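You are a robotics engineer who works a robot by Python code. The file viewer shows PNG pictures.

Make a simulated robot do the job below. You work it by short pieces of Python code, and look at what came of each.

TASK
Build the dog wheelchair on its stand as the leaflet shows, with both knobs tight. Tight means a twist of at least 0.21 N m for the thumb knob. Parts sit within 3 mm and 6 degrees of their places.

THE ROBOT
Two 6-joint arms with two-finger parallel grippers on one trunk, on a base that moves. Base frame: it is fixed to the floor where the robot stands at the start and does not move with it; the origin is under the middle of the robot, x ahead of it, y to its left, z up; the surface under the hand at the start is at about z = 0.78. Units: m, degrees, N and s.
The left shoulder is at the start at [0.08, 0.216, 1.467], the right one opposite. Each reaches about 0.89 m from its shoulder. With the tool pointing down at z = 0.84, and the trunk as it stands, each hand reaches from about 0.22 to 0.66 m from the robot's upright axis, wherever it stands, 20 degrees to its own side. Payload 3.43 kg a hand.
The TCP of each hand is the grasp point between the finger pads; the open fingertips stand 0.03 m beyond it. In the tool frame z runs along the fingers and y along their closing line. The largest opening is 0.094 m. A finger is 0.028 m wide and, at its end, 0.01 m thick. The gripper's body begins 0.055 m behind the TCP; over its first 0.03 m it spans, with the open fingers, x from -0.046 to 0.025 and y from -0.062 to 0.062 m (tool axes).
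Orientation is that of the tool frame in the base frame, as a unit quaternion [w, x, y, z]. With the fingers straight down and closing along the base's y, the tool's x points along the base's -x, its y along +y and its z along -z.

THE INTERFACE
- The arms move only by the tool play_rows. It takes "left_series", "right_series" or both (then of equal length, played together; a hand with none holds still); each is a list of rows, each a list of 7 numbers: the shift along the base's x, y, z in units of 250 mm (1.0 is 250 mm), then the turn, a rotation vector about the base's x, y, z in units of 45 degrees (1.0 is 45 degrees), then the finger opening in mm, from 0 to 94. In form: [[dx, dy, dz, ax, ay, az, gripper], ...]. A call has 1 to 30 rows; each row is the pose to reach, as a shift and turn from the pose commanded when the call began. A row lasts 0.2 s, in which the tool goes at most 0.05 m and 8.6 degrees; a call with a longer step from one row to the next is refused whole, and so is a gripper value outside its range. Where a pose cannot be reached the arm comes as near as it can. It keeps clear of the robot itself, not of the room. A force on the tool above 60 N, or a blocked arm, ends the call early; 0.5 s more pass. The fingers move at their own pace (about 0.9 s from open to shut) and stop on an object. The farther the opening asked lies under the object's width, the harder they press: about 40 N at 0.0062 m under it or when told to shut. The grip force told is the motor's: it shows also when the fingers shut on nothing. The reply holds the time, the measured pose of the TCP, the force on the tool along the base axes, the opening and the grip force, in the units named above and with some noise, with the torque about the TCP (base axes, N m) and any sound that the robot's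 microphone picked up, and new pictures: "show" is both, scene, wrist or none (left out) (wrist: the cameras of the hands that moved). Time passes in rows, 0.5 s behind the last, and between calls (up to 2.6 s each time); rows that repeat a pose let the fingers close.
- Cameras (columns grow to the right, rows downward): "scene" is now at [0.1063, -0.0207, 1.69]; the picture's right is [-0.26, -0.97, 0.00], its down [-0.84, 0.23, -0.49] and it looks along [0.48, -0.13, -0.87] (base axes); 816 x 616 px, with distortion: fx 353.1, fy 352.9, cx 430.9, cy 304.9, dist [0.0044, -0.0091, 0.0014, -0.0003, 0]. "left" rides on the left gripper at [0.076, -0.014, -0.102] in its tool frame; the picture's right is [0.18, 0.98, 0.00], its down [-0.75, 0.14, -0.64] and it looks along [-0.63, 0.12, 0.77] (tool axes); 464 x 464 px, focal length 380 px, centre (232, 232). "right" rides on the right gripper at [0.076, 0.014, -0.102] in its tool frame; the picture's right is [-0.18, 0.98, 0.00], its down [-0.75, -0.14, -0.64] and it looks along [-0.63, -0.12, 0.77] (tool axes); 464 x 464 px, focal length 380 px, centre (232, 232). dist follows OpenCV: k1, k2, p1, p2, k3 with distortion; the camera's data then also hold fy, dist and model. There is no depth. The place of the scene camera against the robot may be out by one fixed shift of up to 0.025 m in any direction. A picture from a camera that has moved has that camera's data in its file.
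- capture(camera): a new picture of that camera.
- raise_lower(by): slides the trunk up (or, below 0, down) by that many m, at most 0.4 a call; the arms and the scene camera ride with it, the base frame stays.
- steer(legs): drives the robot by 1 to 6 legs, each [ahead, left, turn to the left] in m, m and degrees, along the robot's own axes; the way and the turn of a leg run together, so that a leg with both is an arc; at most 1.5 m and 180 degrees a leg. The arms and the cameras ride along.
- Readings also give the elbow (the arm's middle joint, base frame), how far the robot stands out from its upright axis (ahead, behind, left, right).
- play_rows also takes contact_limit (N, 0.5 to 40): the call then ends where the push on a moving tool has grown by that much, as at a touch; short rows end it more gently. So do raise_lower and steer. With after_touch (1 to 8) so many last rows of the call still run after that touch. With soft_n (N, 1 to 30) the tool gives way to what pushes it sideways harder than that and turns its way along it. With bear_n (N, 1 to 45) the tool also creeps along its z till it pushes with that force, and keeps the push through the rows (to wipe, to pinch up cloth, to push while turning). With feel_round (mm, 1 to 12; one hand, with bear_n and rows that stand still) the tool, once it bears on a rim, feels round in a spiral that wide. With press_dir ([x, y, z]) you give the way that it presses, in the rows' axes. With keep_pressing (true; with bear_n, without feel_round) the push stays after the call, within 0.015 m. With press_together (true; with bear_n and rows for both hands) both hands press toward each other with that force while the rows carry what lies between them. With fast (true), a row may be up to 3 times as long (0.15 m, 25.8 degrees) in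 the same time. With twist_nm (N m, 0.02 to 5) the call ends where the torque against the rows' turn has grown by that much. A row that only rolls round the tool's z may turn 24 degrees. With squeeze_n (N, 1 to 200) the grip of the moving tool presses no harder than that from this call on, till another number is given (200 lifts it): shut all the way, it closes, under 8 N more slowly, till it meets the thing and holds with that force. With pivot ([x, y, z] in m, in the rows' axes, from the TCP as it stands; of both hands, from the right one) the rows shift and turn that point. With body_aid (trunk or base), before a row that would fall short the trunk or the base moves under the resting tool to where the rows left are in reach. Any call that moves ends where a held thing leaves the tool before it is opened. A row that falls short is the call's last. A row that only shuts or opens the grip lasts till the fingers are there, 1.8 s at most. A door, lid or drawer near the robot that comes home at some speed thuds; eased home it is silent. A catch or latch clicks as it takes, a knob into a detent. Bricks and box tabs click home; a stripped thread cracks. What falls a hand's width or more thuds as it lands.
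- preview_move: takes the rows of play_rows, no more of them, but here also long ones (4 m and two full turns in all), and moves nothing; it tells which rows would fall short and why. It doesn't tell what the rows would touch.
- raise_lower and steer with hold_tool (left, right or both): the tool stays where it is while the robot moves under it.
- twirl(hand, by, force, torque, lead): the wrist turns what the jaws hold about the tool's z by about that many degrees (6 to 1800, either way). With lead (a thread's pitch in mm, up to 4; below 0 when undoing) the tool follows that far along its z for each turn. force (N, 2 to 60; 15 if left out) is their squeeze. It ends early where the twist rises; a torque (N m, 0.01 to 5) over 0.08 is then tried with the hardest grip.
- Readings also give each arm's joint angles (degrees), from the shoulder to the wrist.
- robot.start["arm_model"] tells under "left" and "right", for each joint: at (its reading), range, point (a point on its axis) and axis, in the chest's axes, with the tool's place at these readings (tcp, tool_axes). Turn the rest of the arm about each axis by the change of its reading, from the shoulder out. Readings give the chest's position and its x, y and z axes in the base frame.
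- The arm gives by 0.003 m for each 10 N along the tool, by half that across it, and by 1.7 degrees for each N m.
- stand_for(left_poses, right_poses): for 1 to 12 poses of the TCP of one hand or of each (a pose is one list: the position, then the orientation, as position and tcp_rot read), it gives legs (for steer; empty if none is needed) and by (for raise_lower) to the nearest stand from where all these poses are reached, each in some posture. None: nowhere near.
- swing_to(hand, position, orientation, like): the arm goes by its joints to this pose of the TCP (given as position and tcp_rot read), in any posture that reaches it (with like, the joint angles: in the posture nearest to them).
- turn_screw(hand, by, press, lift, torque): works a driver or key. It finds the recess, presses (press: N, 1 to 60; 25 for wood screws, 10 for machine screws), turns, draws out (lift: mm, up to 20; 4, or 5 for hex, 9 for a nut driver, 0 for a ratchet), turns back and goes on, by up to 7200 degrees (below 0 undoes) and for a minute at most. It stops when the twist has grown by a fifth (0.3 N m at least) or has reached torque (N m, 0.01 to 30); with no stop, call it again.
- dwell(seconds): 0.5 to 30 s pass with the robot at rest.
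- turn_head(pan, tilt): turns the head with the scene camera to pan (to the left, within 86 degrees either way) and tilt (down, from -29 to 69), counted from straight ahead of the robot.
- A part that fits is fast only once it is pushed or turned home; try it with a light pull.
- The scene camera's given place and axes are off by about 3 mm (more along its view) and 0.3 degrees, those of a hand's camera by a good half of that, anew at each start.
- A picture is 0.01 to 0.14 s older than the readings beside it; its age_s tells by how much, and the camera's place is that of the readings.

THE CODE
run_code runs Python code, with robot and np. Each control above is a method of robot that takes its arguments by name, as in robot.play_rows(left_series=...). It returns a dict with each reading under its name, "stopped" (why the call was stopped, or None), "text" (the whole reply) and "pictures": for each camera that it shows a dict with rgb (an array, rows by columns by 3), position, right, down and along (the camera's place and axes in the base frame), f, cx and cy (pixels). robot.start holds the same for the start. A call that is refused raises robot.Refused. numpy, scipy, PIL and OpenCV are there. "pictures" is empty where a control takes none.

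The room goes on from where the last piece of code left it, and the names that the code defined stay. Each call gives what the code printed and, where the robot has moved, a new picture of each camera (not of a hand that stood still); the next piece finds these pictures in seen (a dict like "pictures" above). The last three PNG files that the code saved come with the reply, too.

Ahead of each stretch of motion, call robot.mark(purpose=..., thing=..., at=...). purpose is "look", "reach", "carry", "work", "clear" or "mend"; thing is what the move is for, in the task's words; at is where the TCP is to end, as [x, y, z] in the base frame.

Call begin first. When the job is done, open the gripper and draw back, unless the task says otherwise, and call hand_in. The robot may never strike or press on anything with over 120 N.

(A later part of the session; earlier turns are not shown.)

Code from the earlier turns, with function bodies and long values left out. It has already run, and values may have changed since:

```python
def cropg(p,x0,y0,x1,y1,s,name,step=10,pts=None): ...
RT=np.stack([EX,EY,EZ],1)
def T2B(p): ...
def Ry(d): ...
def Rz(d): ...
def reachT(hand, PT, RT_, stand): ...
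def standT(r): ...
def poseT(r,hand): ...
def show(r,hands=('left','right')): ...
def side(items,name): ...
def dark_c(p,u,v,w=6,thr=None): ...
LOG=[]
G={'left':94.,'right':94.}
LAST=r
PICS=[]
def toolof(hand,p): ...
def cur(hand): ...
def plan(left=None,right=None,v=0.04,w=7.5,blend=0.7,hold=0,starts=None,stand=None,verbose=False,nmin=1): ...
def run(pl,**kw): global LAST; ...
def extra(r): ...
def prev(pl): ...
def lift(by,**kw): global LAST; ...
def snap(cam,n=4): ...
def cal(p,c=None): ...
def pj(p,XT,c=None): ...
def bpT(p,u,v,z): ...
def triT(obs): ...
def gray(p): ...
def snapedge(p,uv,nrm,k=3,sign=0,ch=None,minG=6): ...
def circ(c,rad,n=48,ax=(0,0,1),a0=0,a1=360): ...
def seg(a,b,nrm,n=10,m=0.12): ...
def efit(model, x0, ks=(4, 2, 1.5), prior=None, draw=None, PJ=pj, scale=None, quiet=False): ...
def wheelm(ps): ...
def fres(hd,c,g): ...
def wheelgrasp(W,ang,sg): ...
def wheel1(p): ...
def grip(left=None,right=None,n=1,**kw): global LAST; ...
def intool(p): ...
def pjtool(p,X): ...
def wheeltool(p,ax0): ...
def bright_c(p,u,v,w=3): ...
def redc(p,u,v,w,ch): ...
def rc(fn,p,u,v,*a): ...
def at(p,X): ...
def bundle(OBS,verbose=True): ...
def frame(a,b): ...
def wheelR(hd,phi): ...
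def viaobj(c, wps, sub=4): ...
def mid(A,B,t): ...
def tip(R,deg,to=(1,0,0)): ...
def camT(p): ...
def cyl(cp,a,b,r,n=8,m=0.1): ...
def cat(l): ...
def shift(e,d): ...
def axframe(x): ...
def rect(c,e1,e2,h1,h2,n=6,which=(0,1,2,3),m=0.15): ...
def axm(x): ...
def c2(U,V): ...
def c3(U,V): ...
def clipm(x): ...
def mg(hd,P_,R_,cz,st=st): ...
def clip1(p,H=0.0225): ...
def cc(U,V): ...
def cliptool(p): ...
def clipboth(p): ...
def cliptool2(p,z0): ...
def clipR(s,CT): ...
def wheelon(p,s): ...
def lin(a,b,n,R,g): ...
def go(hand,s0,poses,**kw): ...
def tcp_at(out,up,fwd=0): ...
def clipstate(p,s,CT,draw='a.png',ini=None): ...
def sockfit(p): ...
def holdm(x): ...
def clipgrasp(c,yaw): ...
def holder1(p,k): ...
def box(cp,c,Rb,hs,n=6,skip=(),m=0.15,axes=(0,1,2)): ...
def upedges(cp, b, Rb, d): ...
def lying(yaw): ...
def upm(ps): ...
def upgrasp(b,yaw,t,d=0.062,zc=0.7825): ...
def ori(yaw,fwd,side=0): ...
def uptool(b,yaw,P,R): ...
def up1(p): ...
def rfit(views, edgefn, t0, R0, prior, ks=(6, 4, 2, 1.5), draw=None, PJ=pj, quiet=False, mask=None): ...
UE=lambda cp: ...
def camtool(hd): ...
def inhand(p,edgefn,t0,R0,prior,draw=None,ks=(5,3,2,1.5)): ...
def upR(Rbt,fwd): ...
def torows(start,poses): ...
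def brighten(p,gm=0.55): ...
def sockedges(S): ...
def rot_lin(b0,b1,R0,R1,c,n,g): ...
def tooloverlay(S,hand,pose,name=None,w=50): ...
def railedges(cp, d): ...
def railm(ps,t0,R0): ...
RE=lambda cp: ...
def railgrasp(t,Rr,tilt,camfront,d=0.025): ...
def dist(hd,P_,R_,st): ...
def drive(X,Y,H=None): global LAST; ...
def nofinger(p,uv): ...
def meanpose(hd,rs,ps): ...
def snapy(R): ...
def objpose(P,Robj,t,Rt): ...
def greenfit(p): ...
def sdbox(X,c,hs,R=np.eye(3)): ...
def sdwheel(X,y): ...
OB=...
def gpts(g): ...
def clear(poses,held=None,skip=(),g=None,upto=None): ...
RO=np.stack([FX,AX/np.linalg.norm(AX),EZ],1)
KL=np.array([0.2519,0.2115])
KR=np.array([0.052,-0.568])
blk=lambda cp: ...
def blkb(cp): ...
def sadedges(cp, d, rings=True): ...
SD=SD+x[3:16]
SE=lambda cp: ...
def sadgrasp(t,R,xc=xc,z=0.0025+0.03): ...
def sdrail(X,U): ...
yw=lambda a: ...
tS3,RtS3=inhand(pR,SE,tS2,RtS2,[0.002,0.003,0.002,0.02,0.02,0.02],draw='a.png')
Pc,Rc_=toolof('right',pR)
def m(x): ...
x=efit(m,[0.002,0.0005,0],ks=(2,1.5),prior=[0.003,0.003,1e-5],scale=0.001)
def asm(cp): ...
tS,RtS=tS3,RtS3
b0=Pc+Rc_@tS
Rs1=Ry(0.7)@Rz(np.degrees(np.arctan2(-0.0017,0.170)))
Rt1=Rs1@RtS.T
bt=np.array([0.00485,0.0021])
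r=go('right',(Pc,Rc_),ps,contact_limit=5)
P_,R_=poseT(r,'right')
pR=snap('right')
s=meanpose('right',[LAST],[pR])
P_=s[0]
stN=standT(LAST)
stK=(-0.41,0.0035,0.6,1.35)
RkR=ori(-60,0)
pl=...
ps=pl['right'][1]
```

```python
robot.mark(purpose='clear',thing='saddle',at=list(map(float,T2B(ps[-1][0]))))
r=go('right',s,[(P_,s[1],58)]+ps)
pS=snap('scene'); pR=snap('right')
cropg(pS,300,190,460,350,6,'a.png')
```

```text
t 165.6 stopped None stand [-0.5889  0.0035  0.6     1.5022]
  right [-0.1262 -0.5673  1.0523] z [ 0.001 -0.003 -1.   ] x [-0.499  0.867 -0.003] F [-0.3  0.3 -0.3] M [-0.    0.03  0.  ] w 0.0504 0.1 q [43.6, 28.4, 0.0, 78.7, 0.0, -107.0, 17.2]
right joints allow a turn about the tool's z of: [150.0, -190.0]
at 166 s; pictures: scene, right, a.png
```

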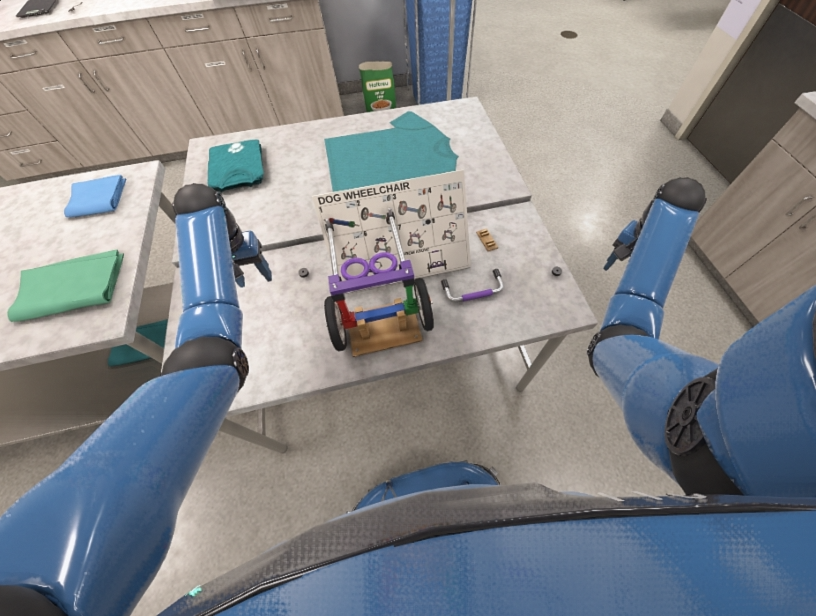

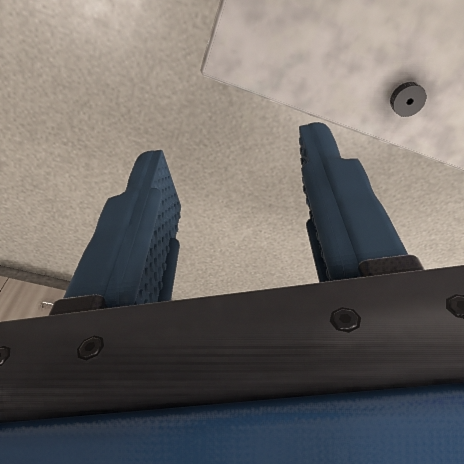

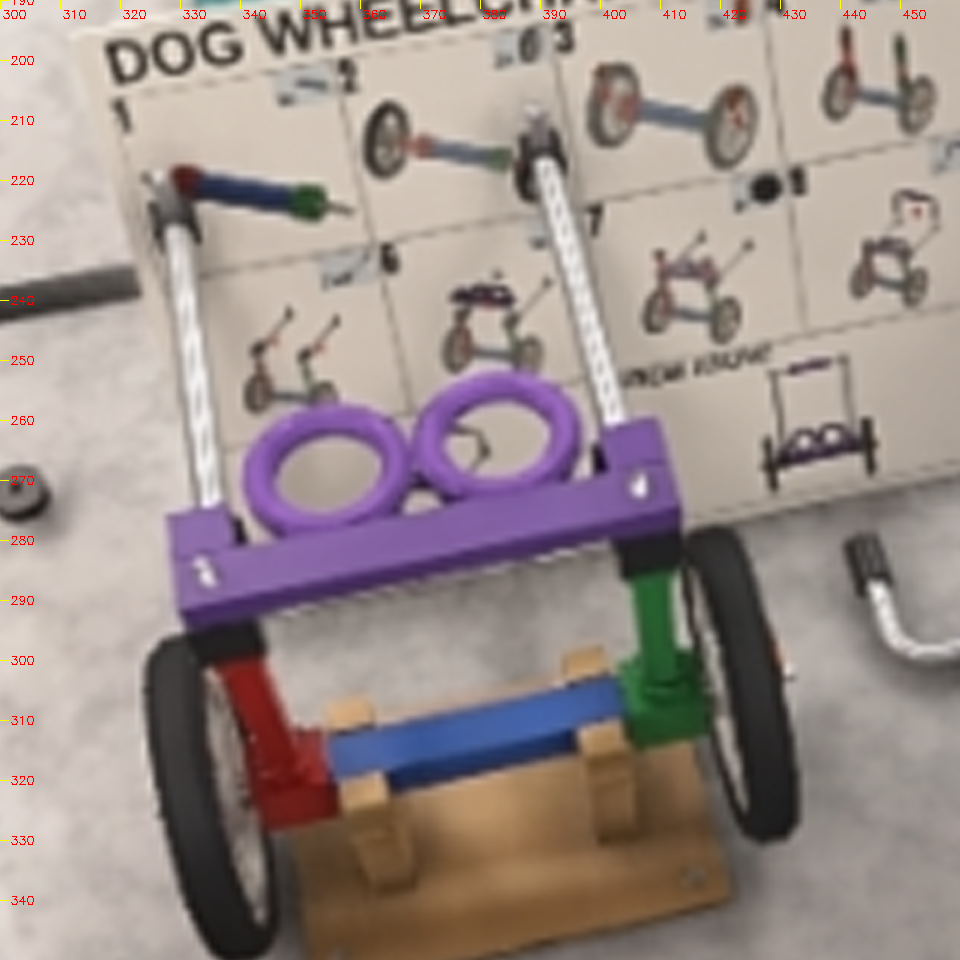

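```python
print(sorted(set(tuple(np.round(standT(r),2)) for r in LOG)))
print(LAST['text'])
S166=pS
tSm,RSm=rfit([(pS,camT(pS))],lambda cp:sadedges(cp,SD,rings=False),[0.005,0.0013,1.0104],RO,[0.003,0.003,1e-5,1e-4,1e-4,0.02],ks=(2,1.5,1.5),draw='a.png'); print(tSm,[tSm+RSm@[0,y,0] for y in (0.085,-0.085)])
cropg(brighten(pR,0.6),380,70,440,130,12,'b.png')
u,v=dark_c(pR,409,101,5); print(bpT(pR,u,v,0.796))
```

```text
[(np.float64(-0.59), np.float64(0.0), np.float64(0.6), np.float64(1.4)), (np.float64(-0.59), np.float64(0.0), np.float64(0.6), np.float64(1.41)), (np.float64(-0.59), np.float64(0.0), np.float64(0.6), np.float64(1.5)), (np.float64(-0.59), np.float64(0.0), np.float64(0.7), np.float64(1.41)), (np.float64(-0.59), np.float64(0.0), np.float64(0.7), np.float64(1.5)), (np.float64(-0.41), np.float64(0.0), np.float64(0.6), np.float64(1.36)), (np.float64(-0.41), np.float64(0.0), np.float64(0.6), np.float64(1.42)), (np.float64(-0.41), np.float64(0.0), np.float64(0.6), np.float64(1.47)), (np.float64(-0.41), np.float64(0.0), np.float64(0.7), np.float64(1.42)), (np.float64(-0.36), np.float64(-0.0), np.float64(0.5), np.float64(1.22)), (np.float64(-0.36), np.float64(-0.0), np.float64(0.5), np.float64(1.41)), (np.float64(-0.36), np.float64(-0.0), np.float64(0.5), np.float64(1.42))]
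clock: 165.6
left_position: [0.7344, 0.1834, 1.0552]
left_tcp_rot: [0.003, 0.176, 0.984, 0.004]
left_ft_force: [0.1, -0.2, 0.6]
left_wrist_torque: [0.0, -0.01, 0.01]
left_grip_width: 0.0506
left_grasp_force: 0.0
left_joint angles: [3.6, 40.8, 0.0, 57.4, -0.3, -97.8, -4.0]
left_elbow: [0.4259, 0.2723, 1.2544]
right_position: [0.2561, -0.5232, 1.0523]
right_tcp_rot: [0.001, 0.647, 0.763, -0.001]
right_ft_force: [-0.2, 0.4, -0.3]
right_wrist_torque: [0.01, 0.03, 0.0]
right_grip_width: 0.0504
right_grasp_force: 0.1
right_joint angles: [43.6, 28.4, 0.0, 78.7, 0.0, -107.0, 17.2]
right_elbow: [0.1163, -0.241, 1.2033]
right joints allow a turn about the tool's z of: [150.0, -190.0]
trunk travel left (down, up): [-0.833, 0.007]
robot x, y, heading: [0.0226, 0.1735, -19.9]
stands out: [0.711, 0.404, 0.382, 0.627]
chest position: [0.0229, 0.1727, 1.5022]
chest axes: [[0.94, -0.3412, -0.0004], [0.3412, 0.94, -0.0001], [0.0004, -0.0001, 1.0]]
head pan, tilt: [-15.2, 60.4]
  fit n 117 median|res| 0.16
  shift mm [ 3.  -0.8 -0. ] turn deg [-0.  0.  0.]
[0.008  0.0005 1.0104] [array([0.0087, 0.0855, 1.0104]), array([ 0.0074, -0.0844,  1.0104])]
[ 0.0534 -0.568   0.796 ]
at 166 s; pictures: a.png, b.png
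```

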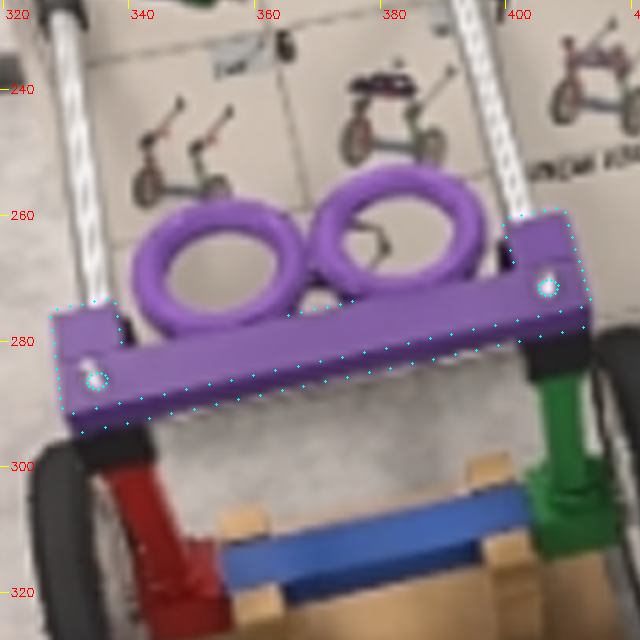

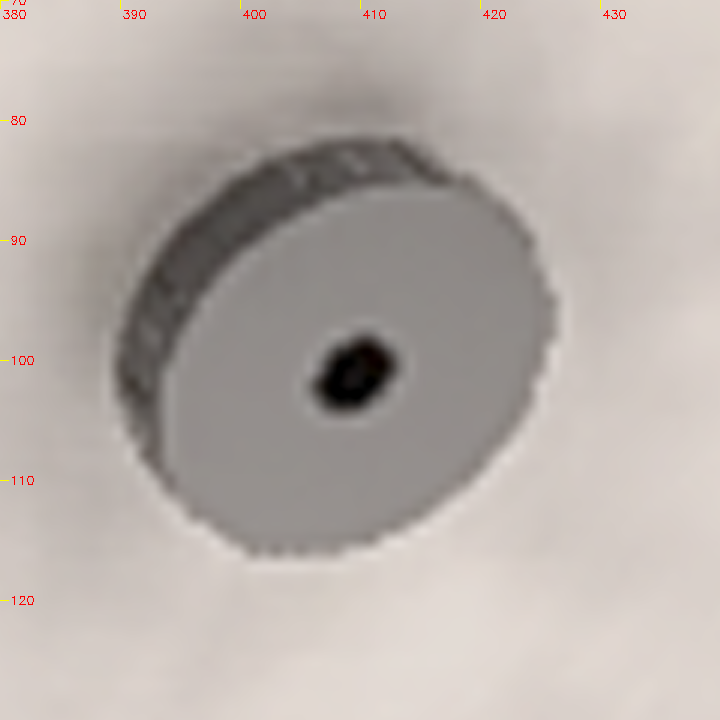

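```python
robot.mark(purpose='reach',thing='thumb knobs',at=list(map(float,T2B(np.r_[KR,0.813]))))
r=drive(-0.41,0.0035)
pS=snap('scene'); S_near_hi=pS
r=lift(-0.15)
pS=snap('scene'); pL=snap('left'); pR=snap('right')
print(toolof('left',pL)[0],toolof('right',pR)[0])
print(pj(pL,np.array([[*KL,0.796]])),pj(pR,np.array([[*KR,0.796]])))
```

```text
[0.17890323268071545, -0.0018522185909799081, 0.0]
t 168.6 stopped None stand [-0.4107  0.0046  0.7     1.5014]
  left [0.2544 0.2664 1.0539] z [ 0.005  0.007 -1.   ] x [-1.    -0.008 -0.005] F [-0.5 -0.2  0.3] M [ 0.02  0.02 -0.03] w 0.0506 0.0 q [3.6, 40.8, 0.0, 57.4, -0.3, -97.8, -4.0]
  right [ 0.058  -0.5626  1.053 ] z [-0.001 -0.004 -1.   ] x [-0.502  0.865 -0.003] F [0.1 0.  0.6] M [-0.04  0.03  0.  ] w 0.0504 0.1 q [43.5, 28.3, 0.0, 78.7, -0.1, -107.0, 17.3]

t 171.0 stopped None stand [-0.4108  0.0046  0.7     1.3515]
  left [0.2526 0.2667 0.9054] z [ 0.007  0.007 -1.   ] x [-1.    -0.008 -0.007] F [ 0.5 -1.  -0.3] M [-0.01  0.02  0.02] w 0.0506 0.0 q [3.5, 40.9, 0.0, 57.5, -0.3, -97.9, -4.0]
  right [ 0.0581 -0.5639  0.9029] z [-0.001 -0.002 -1.   ] x [-0.502  0.865 -0.001] F [-0.2 -0.4  0.8] M [ 0.02 -0.02  0.  ] w 0.0504 0.0 q [43.4, 28.4, 0.0, 78.8, -0.1, -107.1, 17.3]

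[0.2523 0.2664 0.9068] [ 0.0577 -0.5631  0.9043]
[[134.7482  72.2445]] [[221.7438 101.2157]]
at 171 s; pictures: scene, right, left
```

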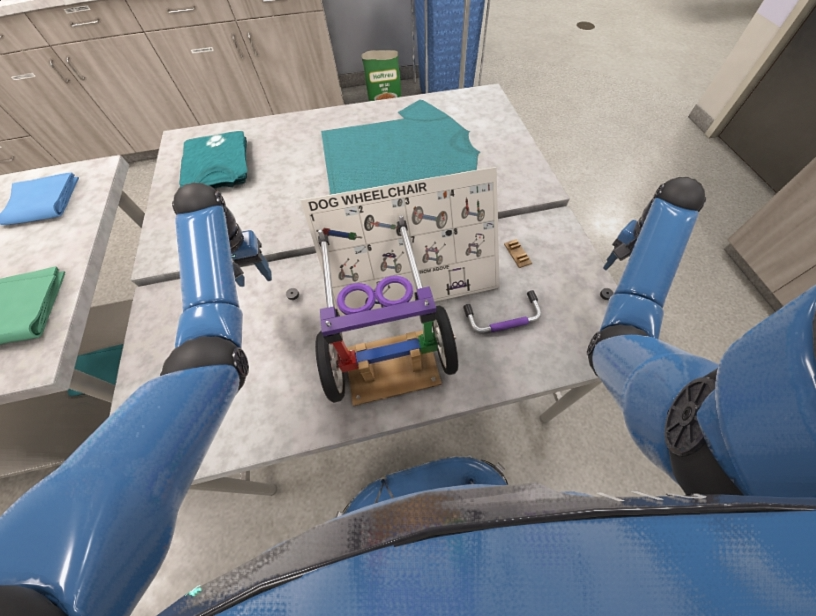

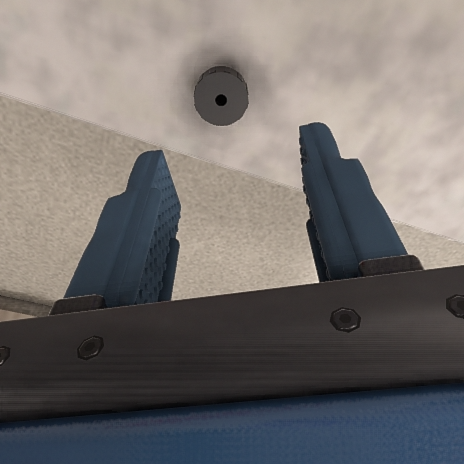

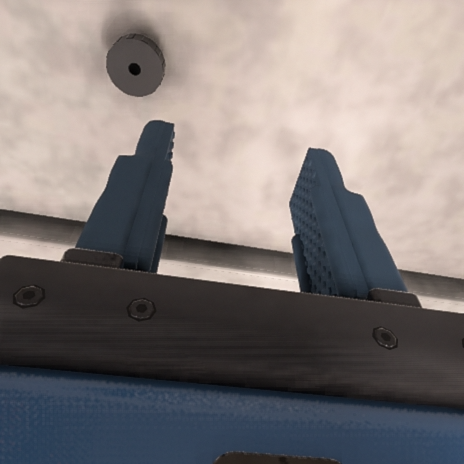

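```python
def knobedges(cp,d,hole=True):
    R,H,rh=d; az=np.degrees(np.arctan2(cp[1],cp[0])); I=np.eye(3)
    t=np.radians(az+np.linspace(-55,55,12)); dd=np.stack([np.cos(t),np.sin(t),0*t],1)
    L=[circ([0,0,H],R,40),(R*dd,dd,np.cross(I[2],dd))]
    if hole: L.append(circ([0,0,H],rh,16))
    return cat(L)
Rfar=[p for p in PICS if p['cam']=='right' and abs(p.get('t',0)-165.6)<0.3][-1]; Lfar=PICS[90]
vs=[(brighten(pL,0.7),KL),(brighten(pR,0.7),KR),(brighten(Lfar,0.7),KL),(brighten(Rfar,0.7),KR)]
def m(x):
    out=[]
    for i,(p,K) in enumerate(vs):
        t=np.r_[K+x[3+2*i:5+2*i],0.78]; e=knobedges(camT(p)-np.r_[K,0.78],x[:3]); out.append((p,(e[0]+t,e[1],e[2]),0,None))
    return out
x0=np.r_[0.015,0.016,0.003,np.zeros(8)]
for i,(p,K) in enumerate(vs):
    uv=pj(p,np.array([[*K,0.796]]))[0]; u,v=dark_c(p,*uv,8 if i<2 else 5); u,v=dark_c(p,u,v,8 if i<2 else 5); x0[3+2*i:5+2*i]=bpT(p,u,v,0.796)[:2]-K
print(x0)
x=efit(m,x0,ks=(3,2,1.5),scale=0.001,draw='a.png'); print(x)
KD=x[:3]; kL=KL+x[3:5]; kR=KR+x[5:7]; print(kL,kR)
```

```text
Traceback (most recent call last):
  File "code122", line 17, in <module>
    uv=pj(p,np.array([[*K,0.796]]))[0]; u,v=dark_c(p,*uv,8 if i<2 else 5); u,v=dark_c(p,u,v,8 if i<2 else 5); x0[3+2*i:5+2*i]=bpT(p,u,v,0.796)[:2]-K
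       ~~^^^^^^^^^^^^^^^^^^^^^^^^^^
  File "code17", line 8, in pj
    def pj(p,XT,c=None): return proj(cal(p,c),T2B(XT))
                                ~~~~^^^^^^^^^^^^^^^^^^
  File "code2", line 19, in proj
    Km=K(p); return np.stack([Km[0,0]*xd+Km[0,2],Km[1,1]*yd+Km[1,2]],1)
TypeError: 'numpy.ndarray' object is not callable
at 171 s; pictures: none, as the robot has not moved
```

```python
def K(p): return np.array([[p['f'],0,p['cx']],[0,p.get('fy',p['f']),p['cy']],[0,0,1.]])
def knobfit(vs):
    def m(x):
        out=[]
        for i,(p,kk) in enumerate(vs):
            t=np.r_[kk+x[3+2*i:5+2*i],0.78]; e=knobedges(camT(p)-np.r_[kk,0.78],x[:3]); out.append((p,(e[0]+t,e[1],e[2]),0,None))
        return out
    x0=np.r_[0.015,0.016,0.003,np.zeros(8)]
    for i,(p,kk) in enumerate(vs):
        uv=pj(p,np.array([[*kk,0.796]]))[0]; u,v=dark_c(p,*uv,10 if i<2 else 5); u,v=dark_c(p,u,v,9 if i<2 else 5); x0[3+2*i:5+2*i]=bpT(p,u,v,0.796)[:2]-kk
    print(x0)
    return efit(m,x0,ks=(3,2,1.5),scale=0.001,draw='a.png')
x=knobfit(vs); print(x)
KD=x[:3]; kL=KL+x[3:5]; kR=KR+x[5:7]; print(kL,kR)
```

```text
[ 0.015   0.016   0.003  -0.002  -0.0006 -0.0012  0.0007 -0.0029 -0.0016  0.0007  0.0003]
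  fit n 252 median|res| 0.20
[ 0.0154  0.0108  0.0032 -0.0002 -0.0015 -0.0007 -0.0012  0.0005 -0.0013  0.0037 -0.0008]
[0.2517 0.21  ] [ 0.0513 -0.5692]
at 171 s; pictures: a.png
```

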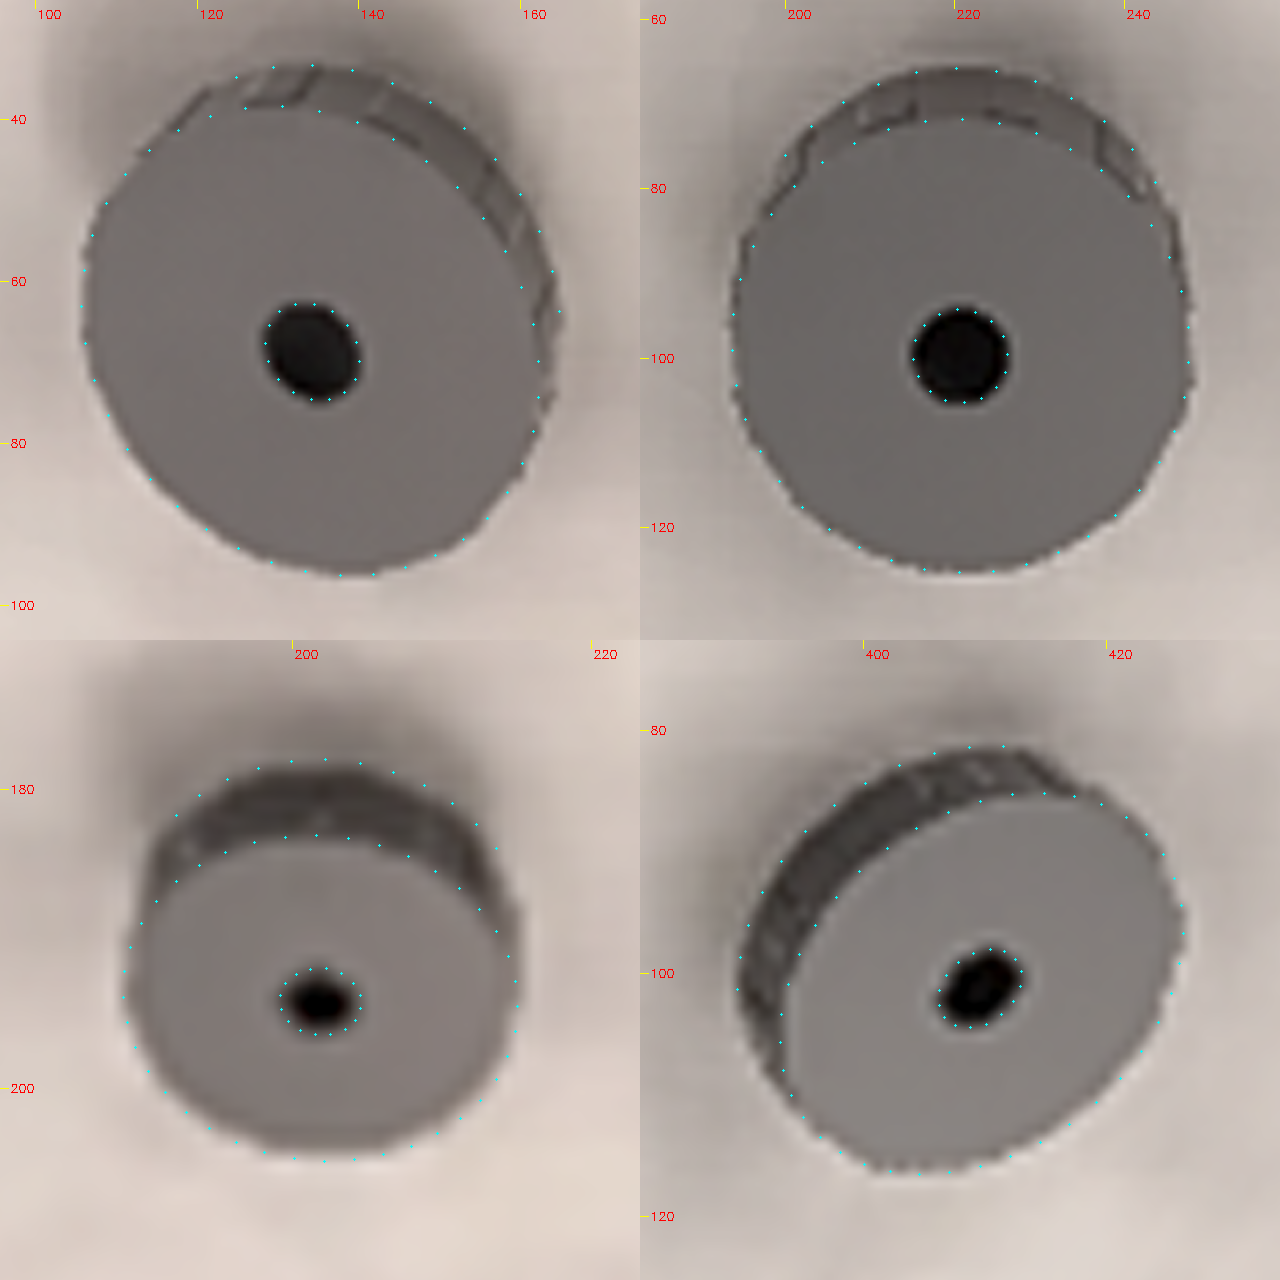

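```python
L_=[]
for i,p in enumerate(PICS):
    for nm,kk in (('L',kL),('R',kR)):
        c=np.r_[kk,0.79]; d=c-camT(p); al=RT.T@np.array(p['along'])
        if d@al<0.05: continue
        uv=pj(p,np.array([c]))[0]
        if 10<uv[0]<p['rgb'].shape[1]-10 and 10<uv[1]<(p['rgb'].shape[0]-10 if p['cam']=='scene' else 270):
            L_.append((round(np.degrees(np.arctan2(-d[2],np.hypot(d[0],d[1])))),i,p['cam'],nm,round(np.linalg.norm(d),2),uv.round(0)))
L_.sort(key=lambda a:a[0])
for a in L_[:30]: print(a)
sel=[a for a in L_ if a[2]!='scene'][:9]
side([(brighten(PICS[a[1]],0.7),a[5][0],a[5][1],int(0.028*380/a[4])) for a in sel],'a.png')
```

```text
(18, 26, 'right', 'L', np.float64(0.6), array([258., 149.]))
(20, 29, 'right', 'L', np.float64(0.56), array([263., 170.]))
(28, 58, 'right', 'L', np.float64(0.46), array([366., 134.]))
(28, 59, 'right', 'L', np.float64(0.46), array([365., 137.]))
(32, 56, 'right', 'L', np.float64(0.48), array([362., 103.]))
(38, 11, 'left', 'L', np.float64(0.34), array([279., 263.]))
(40, 86, 'left', 'L', np.float64(0.48), array([307., 191.]))
(40, 88, 'left', 'L', np.float64(0.48), array([308., 192.]))
(45, 83, 'left', 'L', np.float64(0.52), array([304., 155.]))
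(46, 54, 'right', 'R', np.float64(0.2), array([357.,  31.]))
(46, 55, 'right', 'R', np.float64(0.2), array([356.,  32.]))
(46, 63, 'scene', 'R', np.float64(0.9), array([640., 280.]))
(47, 70, 'scene', 'L', np.float64(1.13), array([294., 253.]))
(47, 70, 'scene', 'R', np.float64(1.13), array([566., 252.]))
(47, 73, 'scene', 'L', np.float64(1.13), array([294., 253.]))
(47, 73, 'scene', 'R', np.float64(1.13), array([567., 253.]))
(47, 75, 'scene', 'L', np.float64(1.13), array([294., 253.]))
(47, 75, 'scene', 'R', np.float64(1.13), array([567., 253.]))
(47, 77, 'scene', 'L', np.float64(1.13), array([294., 253.]))
(47, 77, 'scene', 'R', np.float64(1.13), array([567., 253.]))
(49, 0, 'scene', 'L', np.float64(1.18), array([340., 247.]))
(49, 63, 'scene', 'L', np.float64(0.85), array([271., 281.]))
(50, 2, 'left', 'L', np.float64(0.54), array([214., 228.]))
(50, 6, 'left', 'L', np.float64(0.41), array([273., 187.]))
(50, 9, 'left', 'L', np.float64(0.41), array([273., 187.]))
(50, 13, 'scene', 'R', np.float64(1.02), array([602., 295.]))
(50, 16, 'scene', 'R', np.float64(1.02), array([602., 295.]))
(50, 20, 'scene', 'R', np.float64(1.02), array([602., 295.]))
(50, 27, 'scene', 'R', np.float64(1.02), array([602., 295.]))
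(50, 32, 'scene', 'R', np.float64(1.02), array([602., 295.]))
at 171 s; pictures: a.png
```

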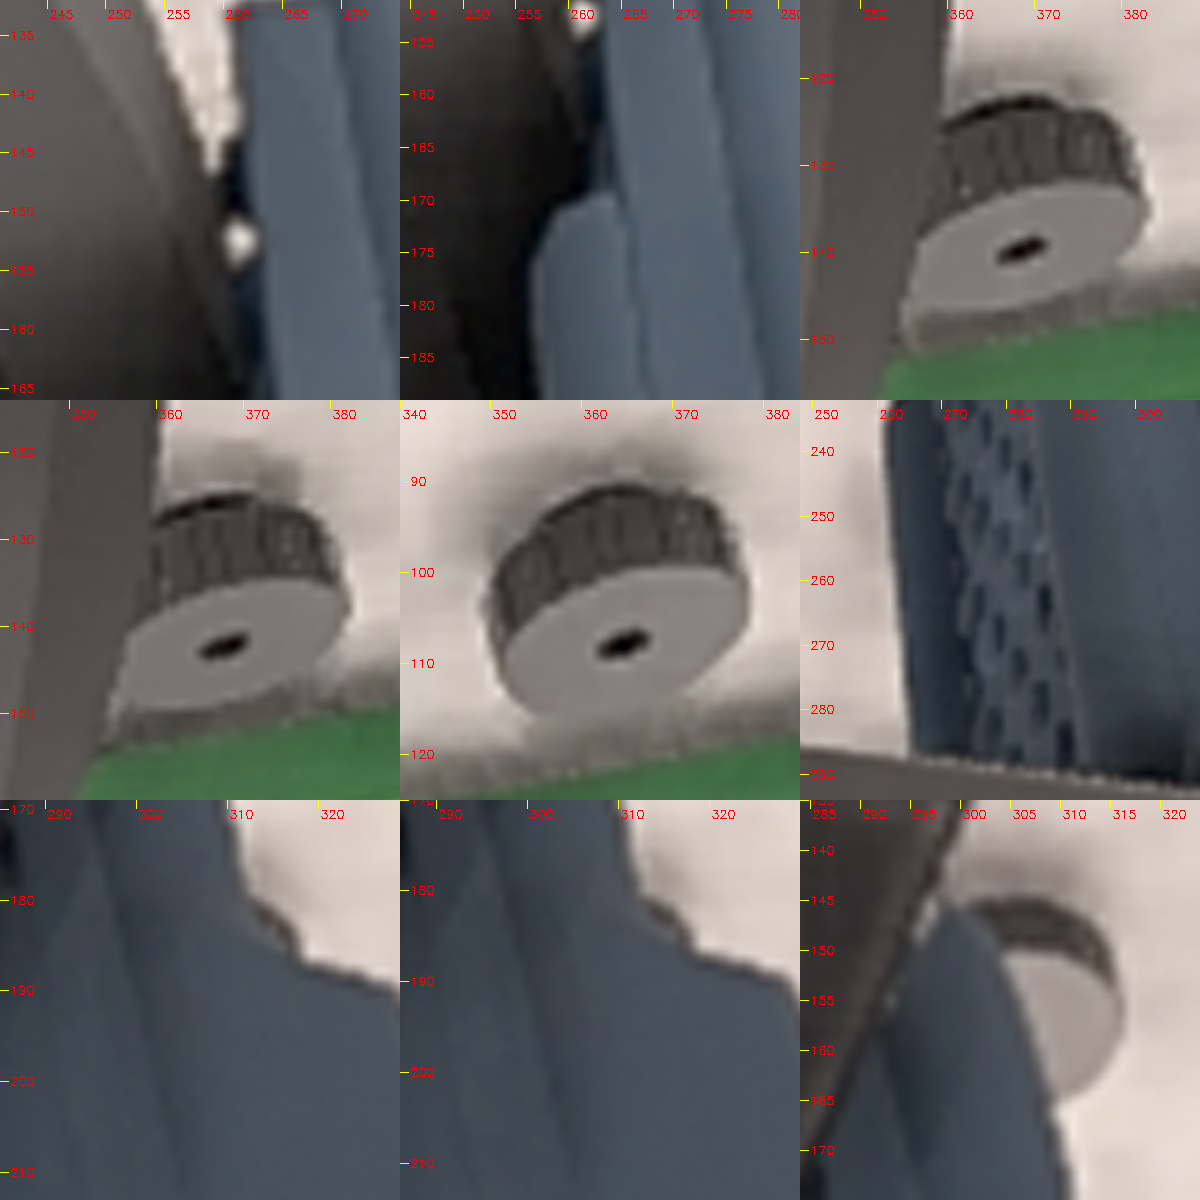

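```python
obs=[(pL,*dark_c(pL,134,69,10))]
for i,(u,v) in ((58,(368.5,140)),(56,(364.5,108)),(59,(367.5,142.5))):
    obs.append((PICS[i],*dark_c(PICS[i],u,v,4)))
X,e=triT(obs); print(X,e)
zk=0.7965
uL=dark_c(pL,134,69,10); uR=dark_c(pR,221,100,10); print(uL,uR)
kL=bpT(pL,*uL,zk); kR=bpT(pR,*uR,zk); print(kL,kR)
cL=toolof('left',pL); cR=toolof('right',pR)
gL=np.r_[kL[:2],0.8135]; gR=np.r_[kR[:2],0.8135]
RkL=ori(0,0)
pl=plan(left=[(gL+[0,0.003,0.045],RkL,48),(gL+[0,0,0.02],RkL,48,0.02),(gL,RkL,48,0.012)],right=[(gR+[0,0,0.04],RkR,48),(gR+[0,0,0.02],RkR,48,0.02),(gR,RkR,48,0.012)],starts={'left':cL,'right':cR}); prev(pl); clear(pl['left'][1]); 
for a,b in zip(pl['left'][1],pl['right'][1]): print(a[0],b[0])
```

```text
[0.2492 0.2107 0.7986] [[-1.1, 0.3], [0.0, -0.4], [0.3, 0.1], [0.2, -0.1]]
(np.float64(134.16421297643294), np.float64(68.7284841431481)) (np.float64(220.65704539490946), np.float64(99.78981894515876))
[0.2497 0.2109 0.7965] [ 0.0508 -0.5671  0.7965]
 check left rows 7 min margin 18.4 max step 4.6 elbow z 1.10 unreach [] end q [ -2.  44.   0.  34.   0. -78.   1.]
 check right rows 7 min margin 9.8 max step 4.0 elbow z 1.05 unreach [] end q [ 44.  28.   0.  63.  -0. -91.  17.]
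every row is in reach
 clearance {('hand', 'table'): (0.0035, 6)}
[0.2519 0.258  0.8991] [ 0.0564 -0.5638  0.8949]
[0.2508 0.2358 0.8781] [ 0.0532 -0.5657  0.87  ]
[0.2499 0.2182 0.857 ] [ 0.0512 -0.5668  0.8485]
[0.2497 0.2122 0.8397] [ 0.0508 -0.5671  0.8343]
[0.2497 0.2111 0.8267] [ 0.0508 -0.5671  0.8244]
[0.2497 0.2109 0.8169] [ 0.0508 -0.5671  0.8164]
[0.2497 0.2109 0.8135] [ 0.0508 -0.5671  0.8135]
at 171 s; pictures: scene
```

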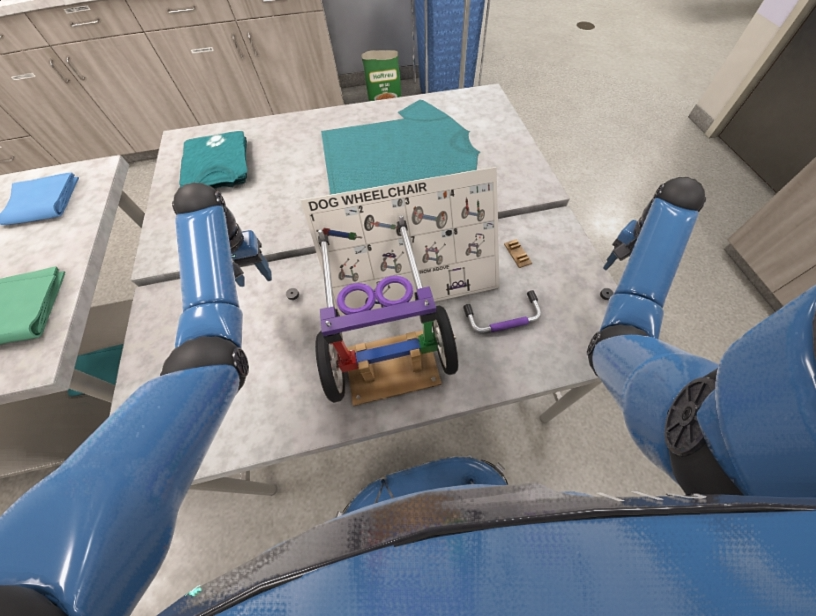

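```python
zk=0.7972
kL=bpT(pL,*uL,zk); kR=bpT(pR,*uR,zk); gL=np.r_[kL[:2],0.814]; gR=np.r_[kR[:2],0.814]
pl=plan(left=[(gL+[0,0.003,0.045],RkL,48),(gL+[0,0,0.02],RkL,48,0.02),(gL,RkL,48,0.012)],right=[(gR+[0,0,0.04],RkR,48),(gR+[0,0,0.02],RkR,48,0.02),(gR,RkR,48,0.012)],starts={'left':cL,'right':cR})
robot.mark(purpose='reach',thing='thumb knobs',at=list(map(float,T2B(gL))))
r=run(pl)
pLh,pRh=pL,pR
pL=snap('left'); pR=snap('right')
def knobtool(p,t0,prior_z=0.002,draw=None):
    q=intool(brighten(p,0.7))
    def m(x):
        e=cat([circ(x[:3],x[3],40),circ(x[:3],0.0031,20)]); k=nofinger(q,pjtool(q,cat([circ(t0,0.0152,40),circ(t0,0.0031,20)])[0]))
        return [(q,tuple(a[k] for a in e),0,None)]
    return efit(m,np.r_[t0,0.015],ks=(5,3,2,1.5),prior=[0.003,0.003,prior_z,0.0003],scale=0.001,PJ=pjtool,draw=draw)
print(knobtool(pL,np.array([0,0,0.0168]),0.0002,'a.png')); print(knobtool(pR,np.array([0,0,0.0168]),0.0002,'b.png'))
```

```text
check left rows 7 min margin 18.4 max step 4.5 elbow z 1.10 unreach [] end q [ -2.  44.   0.  34.   0. -79.   1.]
 check right rows 7 min margin 9.8 max step 3.9 elbow z 1.05 unreach [] end q [ 44.  28.   0.  63.  -0. -91.  17.]
t 172.9 stopped None stand [-0.4108  0.0046  0.7     1.3515]
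  left [0.2503 0.2097 0.8116] z [-0.002 -0.    -1.   ] x [-1.    -0.002  0.002] F [-0.2 -0.2 -0.2] M [ 0.03  0.03 -0.02] w 0.0483 0.0 q [-1.8, 43.5, 0.0, 35.7, 0.0, -79.1, 1.0]
  right [ 0.0513 -0.5678  0.8127] z [-0.003 -0.001 -1.   ] x [-0.502  0.865  0.   ] F [-0.4  0.2 -0.2] M [-0.04 -0.04  0.02] w 0.0483 0.1 q [44.3, 27.1, 0.0, 64.5, -0.1, -91.7, 16.5]
left joints allow a turn about the tool's z of: [170.0, -170.0] | right joints allow a turn about the tool's z of: [150.0, -180.0]
  fit n 59 median|res| 0.11
[-0.001   0.0009  0.0168  0.0151]
  fit n 62 median|res| 0.18
[-0.0003  0.0002  0.0167  0.0151]
at 173 s; pictures: scene, right, left, a.png, b.png
```

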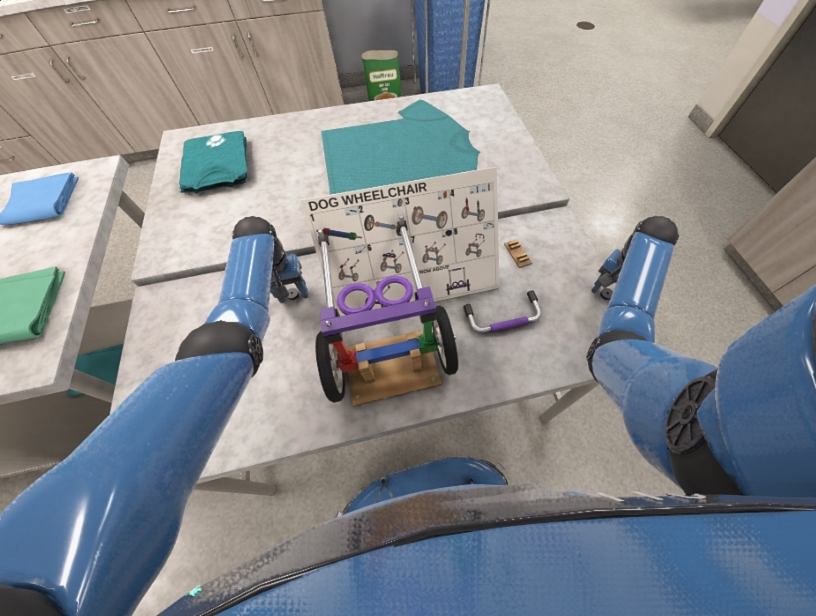

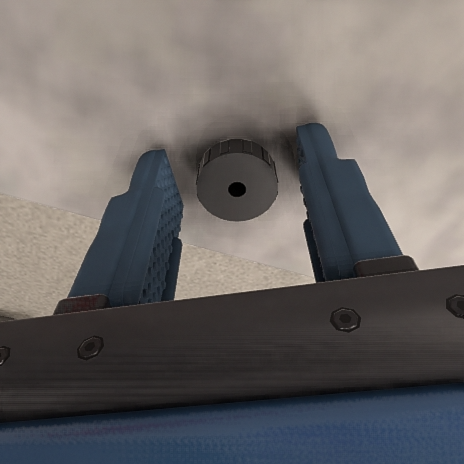

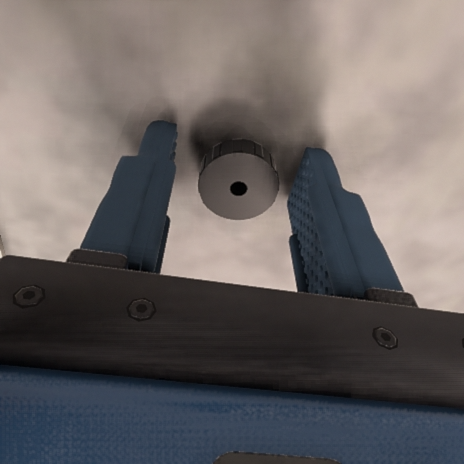

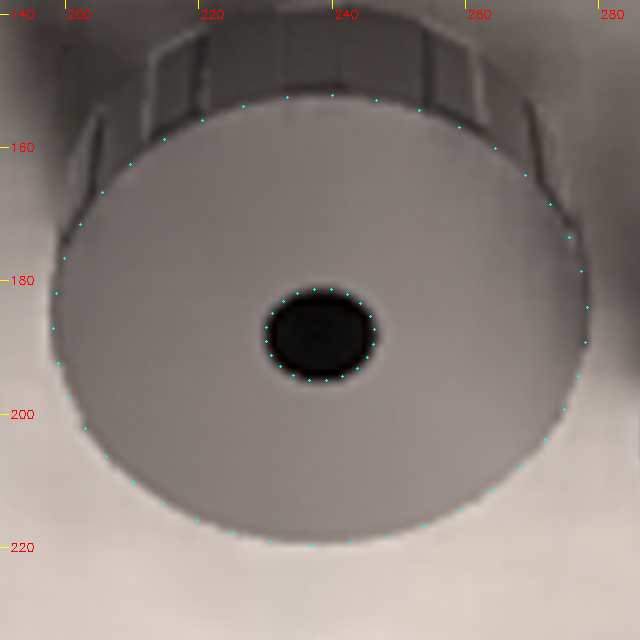

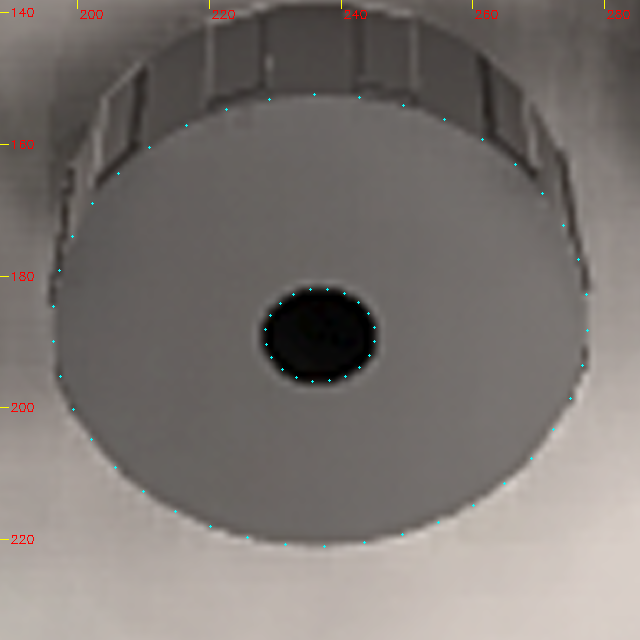

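```python
d=(RT@np.array([0.0007,0.0007,0]))/0.25
r=robot.play_rows(left_series=[[*map(float,d),0,0,0,44],[*map(float,d),0,0,0,0]],right_series=[[0,0,0,0,0,0,44],[0,0,0,0,0,0,0]]); LAST=r; LOG.append(r); G['left']=G['right']=0; show(r); print(extra(r))
pL=snap('left'); pR=snap('right')
print(knobtool(pL,np.array([0,0,0.0165]),0.0002,'a.png')); print(knobtool(pR,np.array([0,0,0.0165]),0.0002,'b.png'))
```

```text
t 174.6 stopped None stand [-0.4108  0.0046  0.7     1.3515]
  left [0.2515 0.2117 0.812 ] z [-0.004 -0.001 -1.   ] x [-1.    -0.002  0.004] F [-0.7 -0.2  0.2] M [ 0.01 -0.02  0.  ] w 0.0281 39.6 q [-1.6, 44.0, 0.0, 34.6, 0.0, -78.6, 0.9]
  right [ 0.0496 -0.566   0.8131] z [-0.004 -0.001 -1.   ] x [-0.502  0.865  0.002] F [-0.7  0.8 -0.2] M [ 0.03  0.01 -0.02] w 0.0286 39.9 q [44.3, 27.1, 0.0, 64.6, -0.1, -91.8, 16.5]
left joints allow a turn about the tool's z of: [170.0, -170.0] | right joints allow a turn about the tool's z of: [150.0, -180.0]
  fit n 42 median|res| 0.14
[-0.0008 -0.0001  0.0164  0.0152]
  fit n 44 median|res| 0.14
[-0.0009 -0.0002  0.0164  0.0151]
at 175 s; pictures: scene, right, left, a.png, b.png
```

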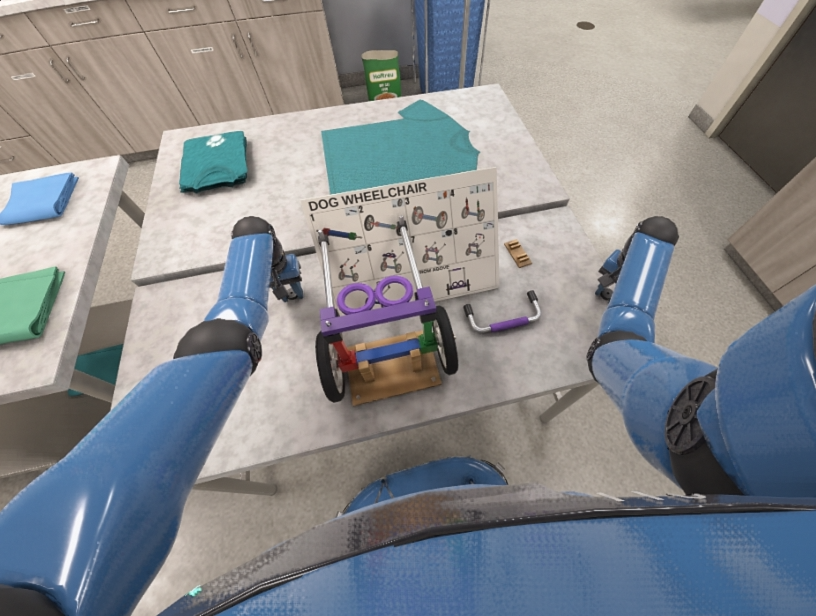

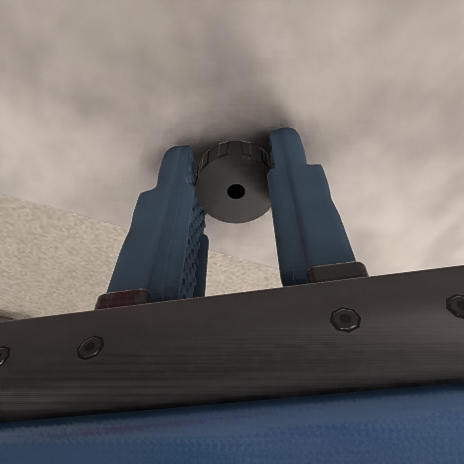

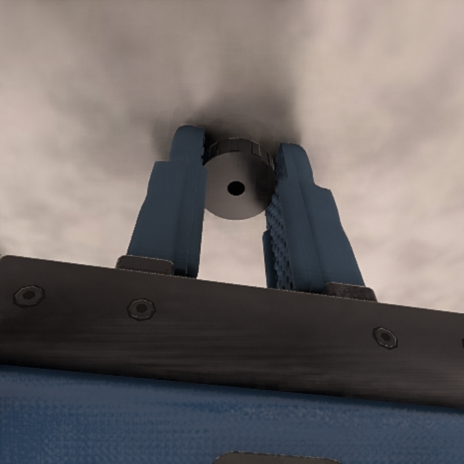

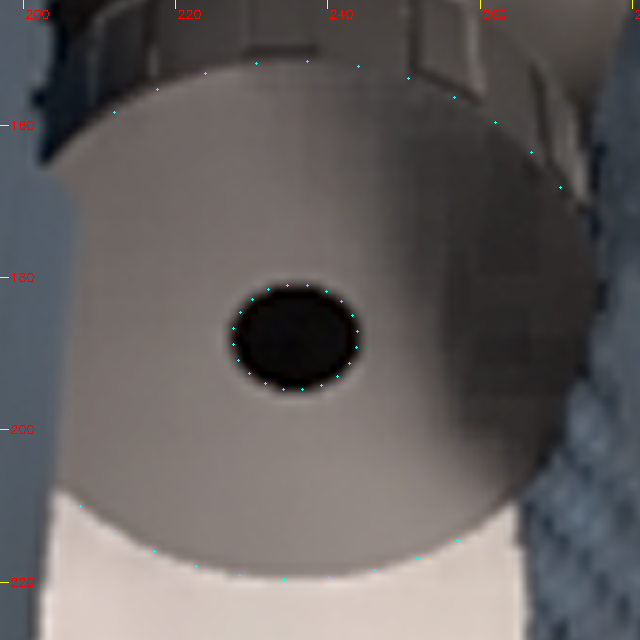

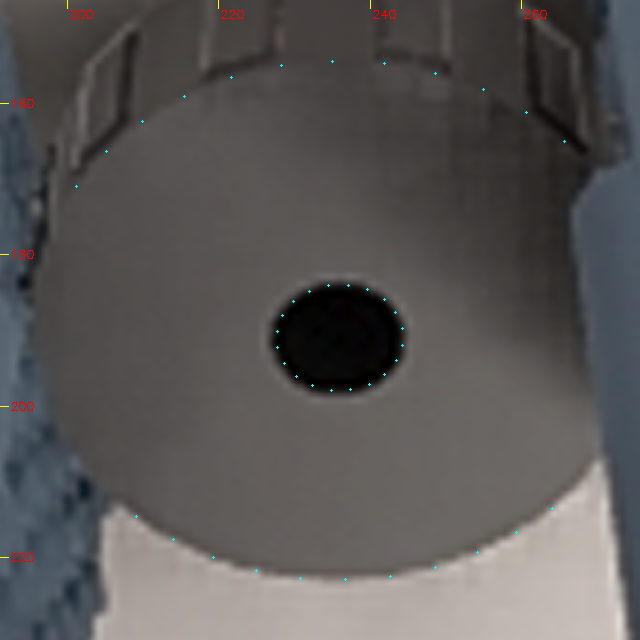

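```python
S_near=pS=snap('scene')
robot.mark(purpose='carry',thing='thumb knobs',at=list(map(float,T2B([0.006,0.0865,1.07]))))
r=lift(0.15)
r=drive(-0.60,0.0035,0.6)
pS=snap('scene'); pL=snap('left'); pR=snap('right')
print(knobtool(pL,np.array([0,0,0.0155]),0.0002)); print(knobtool(pR,np.array([0,0,0.016]),0.0002))
```

```text
t 177.0 stopped None stand [-0.4108  0.0046  0.7     1.5014]
  left [0.251  0.2105 0.9604] z [-0.004 -0.001 -1.   ] x [-1.    -0.002  0.004] F [ 0.2 -0.  -0.3] M [-0.02  0.02 -0.03] w 0.0281 39.9 q [-1.7, 43.9, 0.0, 34.6, 0.0, -78.7, 0.9]
  right [ 0.051  -0.5665  0.9609] z [-0.004 -0.001 -1.   ] x [-0.502  0.865  0.002] F [-0.8 -0.2  0.2] M [-0.02 -0.02  0.02] w 0.0286 40.1 q [44.3, 27.1, 0.0, 64.5, -0.1, -91.7, 16.5]

[-0.1891669873455865, 0.0010307016008640818, -0.09999999999999931]
t 179.2 stopped None stand [-0.6009  0.0011  0.7     1.5013]
  left [0.053  0.207  0.9637] z [ 0.002  0.    -1.   ] x [-1.     0.    -0.002] F [-0.1 -0.1 -0.6] M [0.03 0.   0.02] w 0.0281 40.1 q [-1.7, 43.8, 0.0, 35.1, 0.0, -78.9, 0.9]
  right [-0.1499 -0.5685  0.9631] z [ 0.  0. -1.] x [-0.499  0.867  0.   ] F [-0.8  0.7 -0.5] M [ 0.   -0.04  0.  ] w 0.0286 39.4 q [44.3, 27.1, 0.0, 64.5, -0.1, -91.7, 16.5]

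  fit n 44 median|res| 0.17
[-0.0002 -0.0003  0.0154  0.015 ]
  fit n 43 median|res| 0.18
[-0.0005 -0.0001  0.0159  0.0151]
at 179 s; pictures: scene, right, left
```

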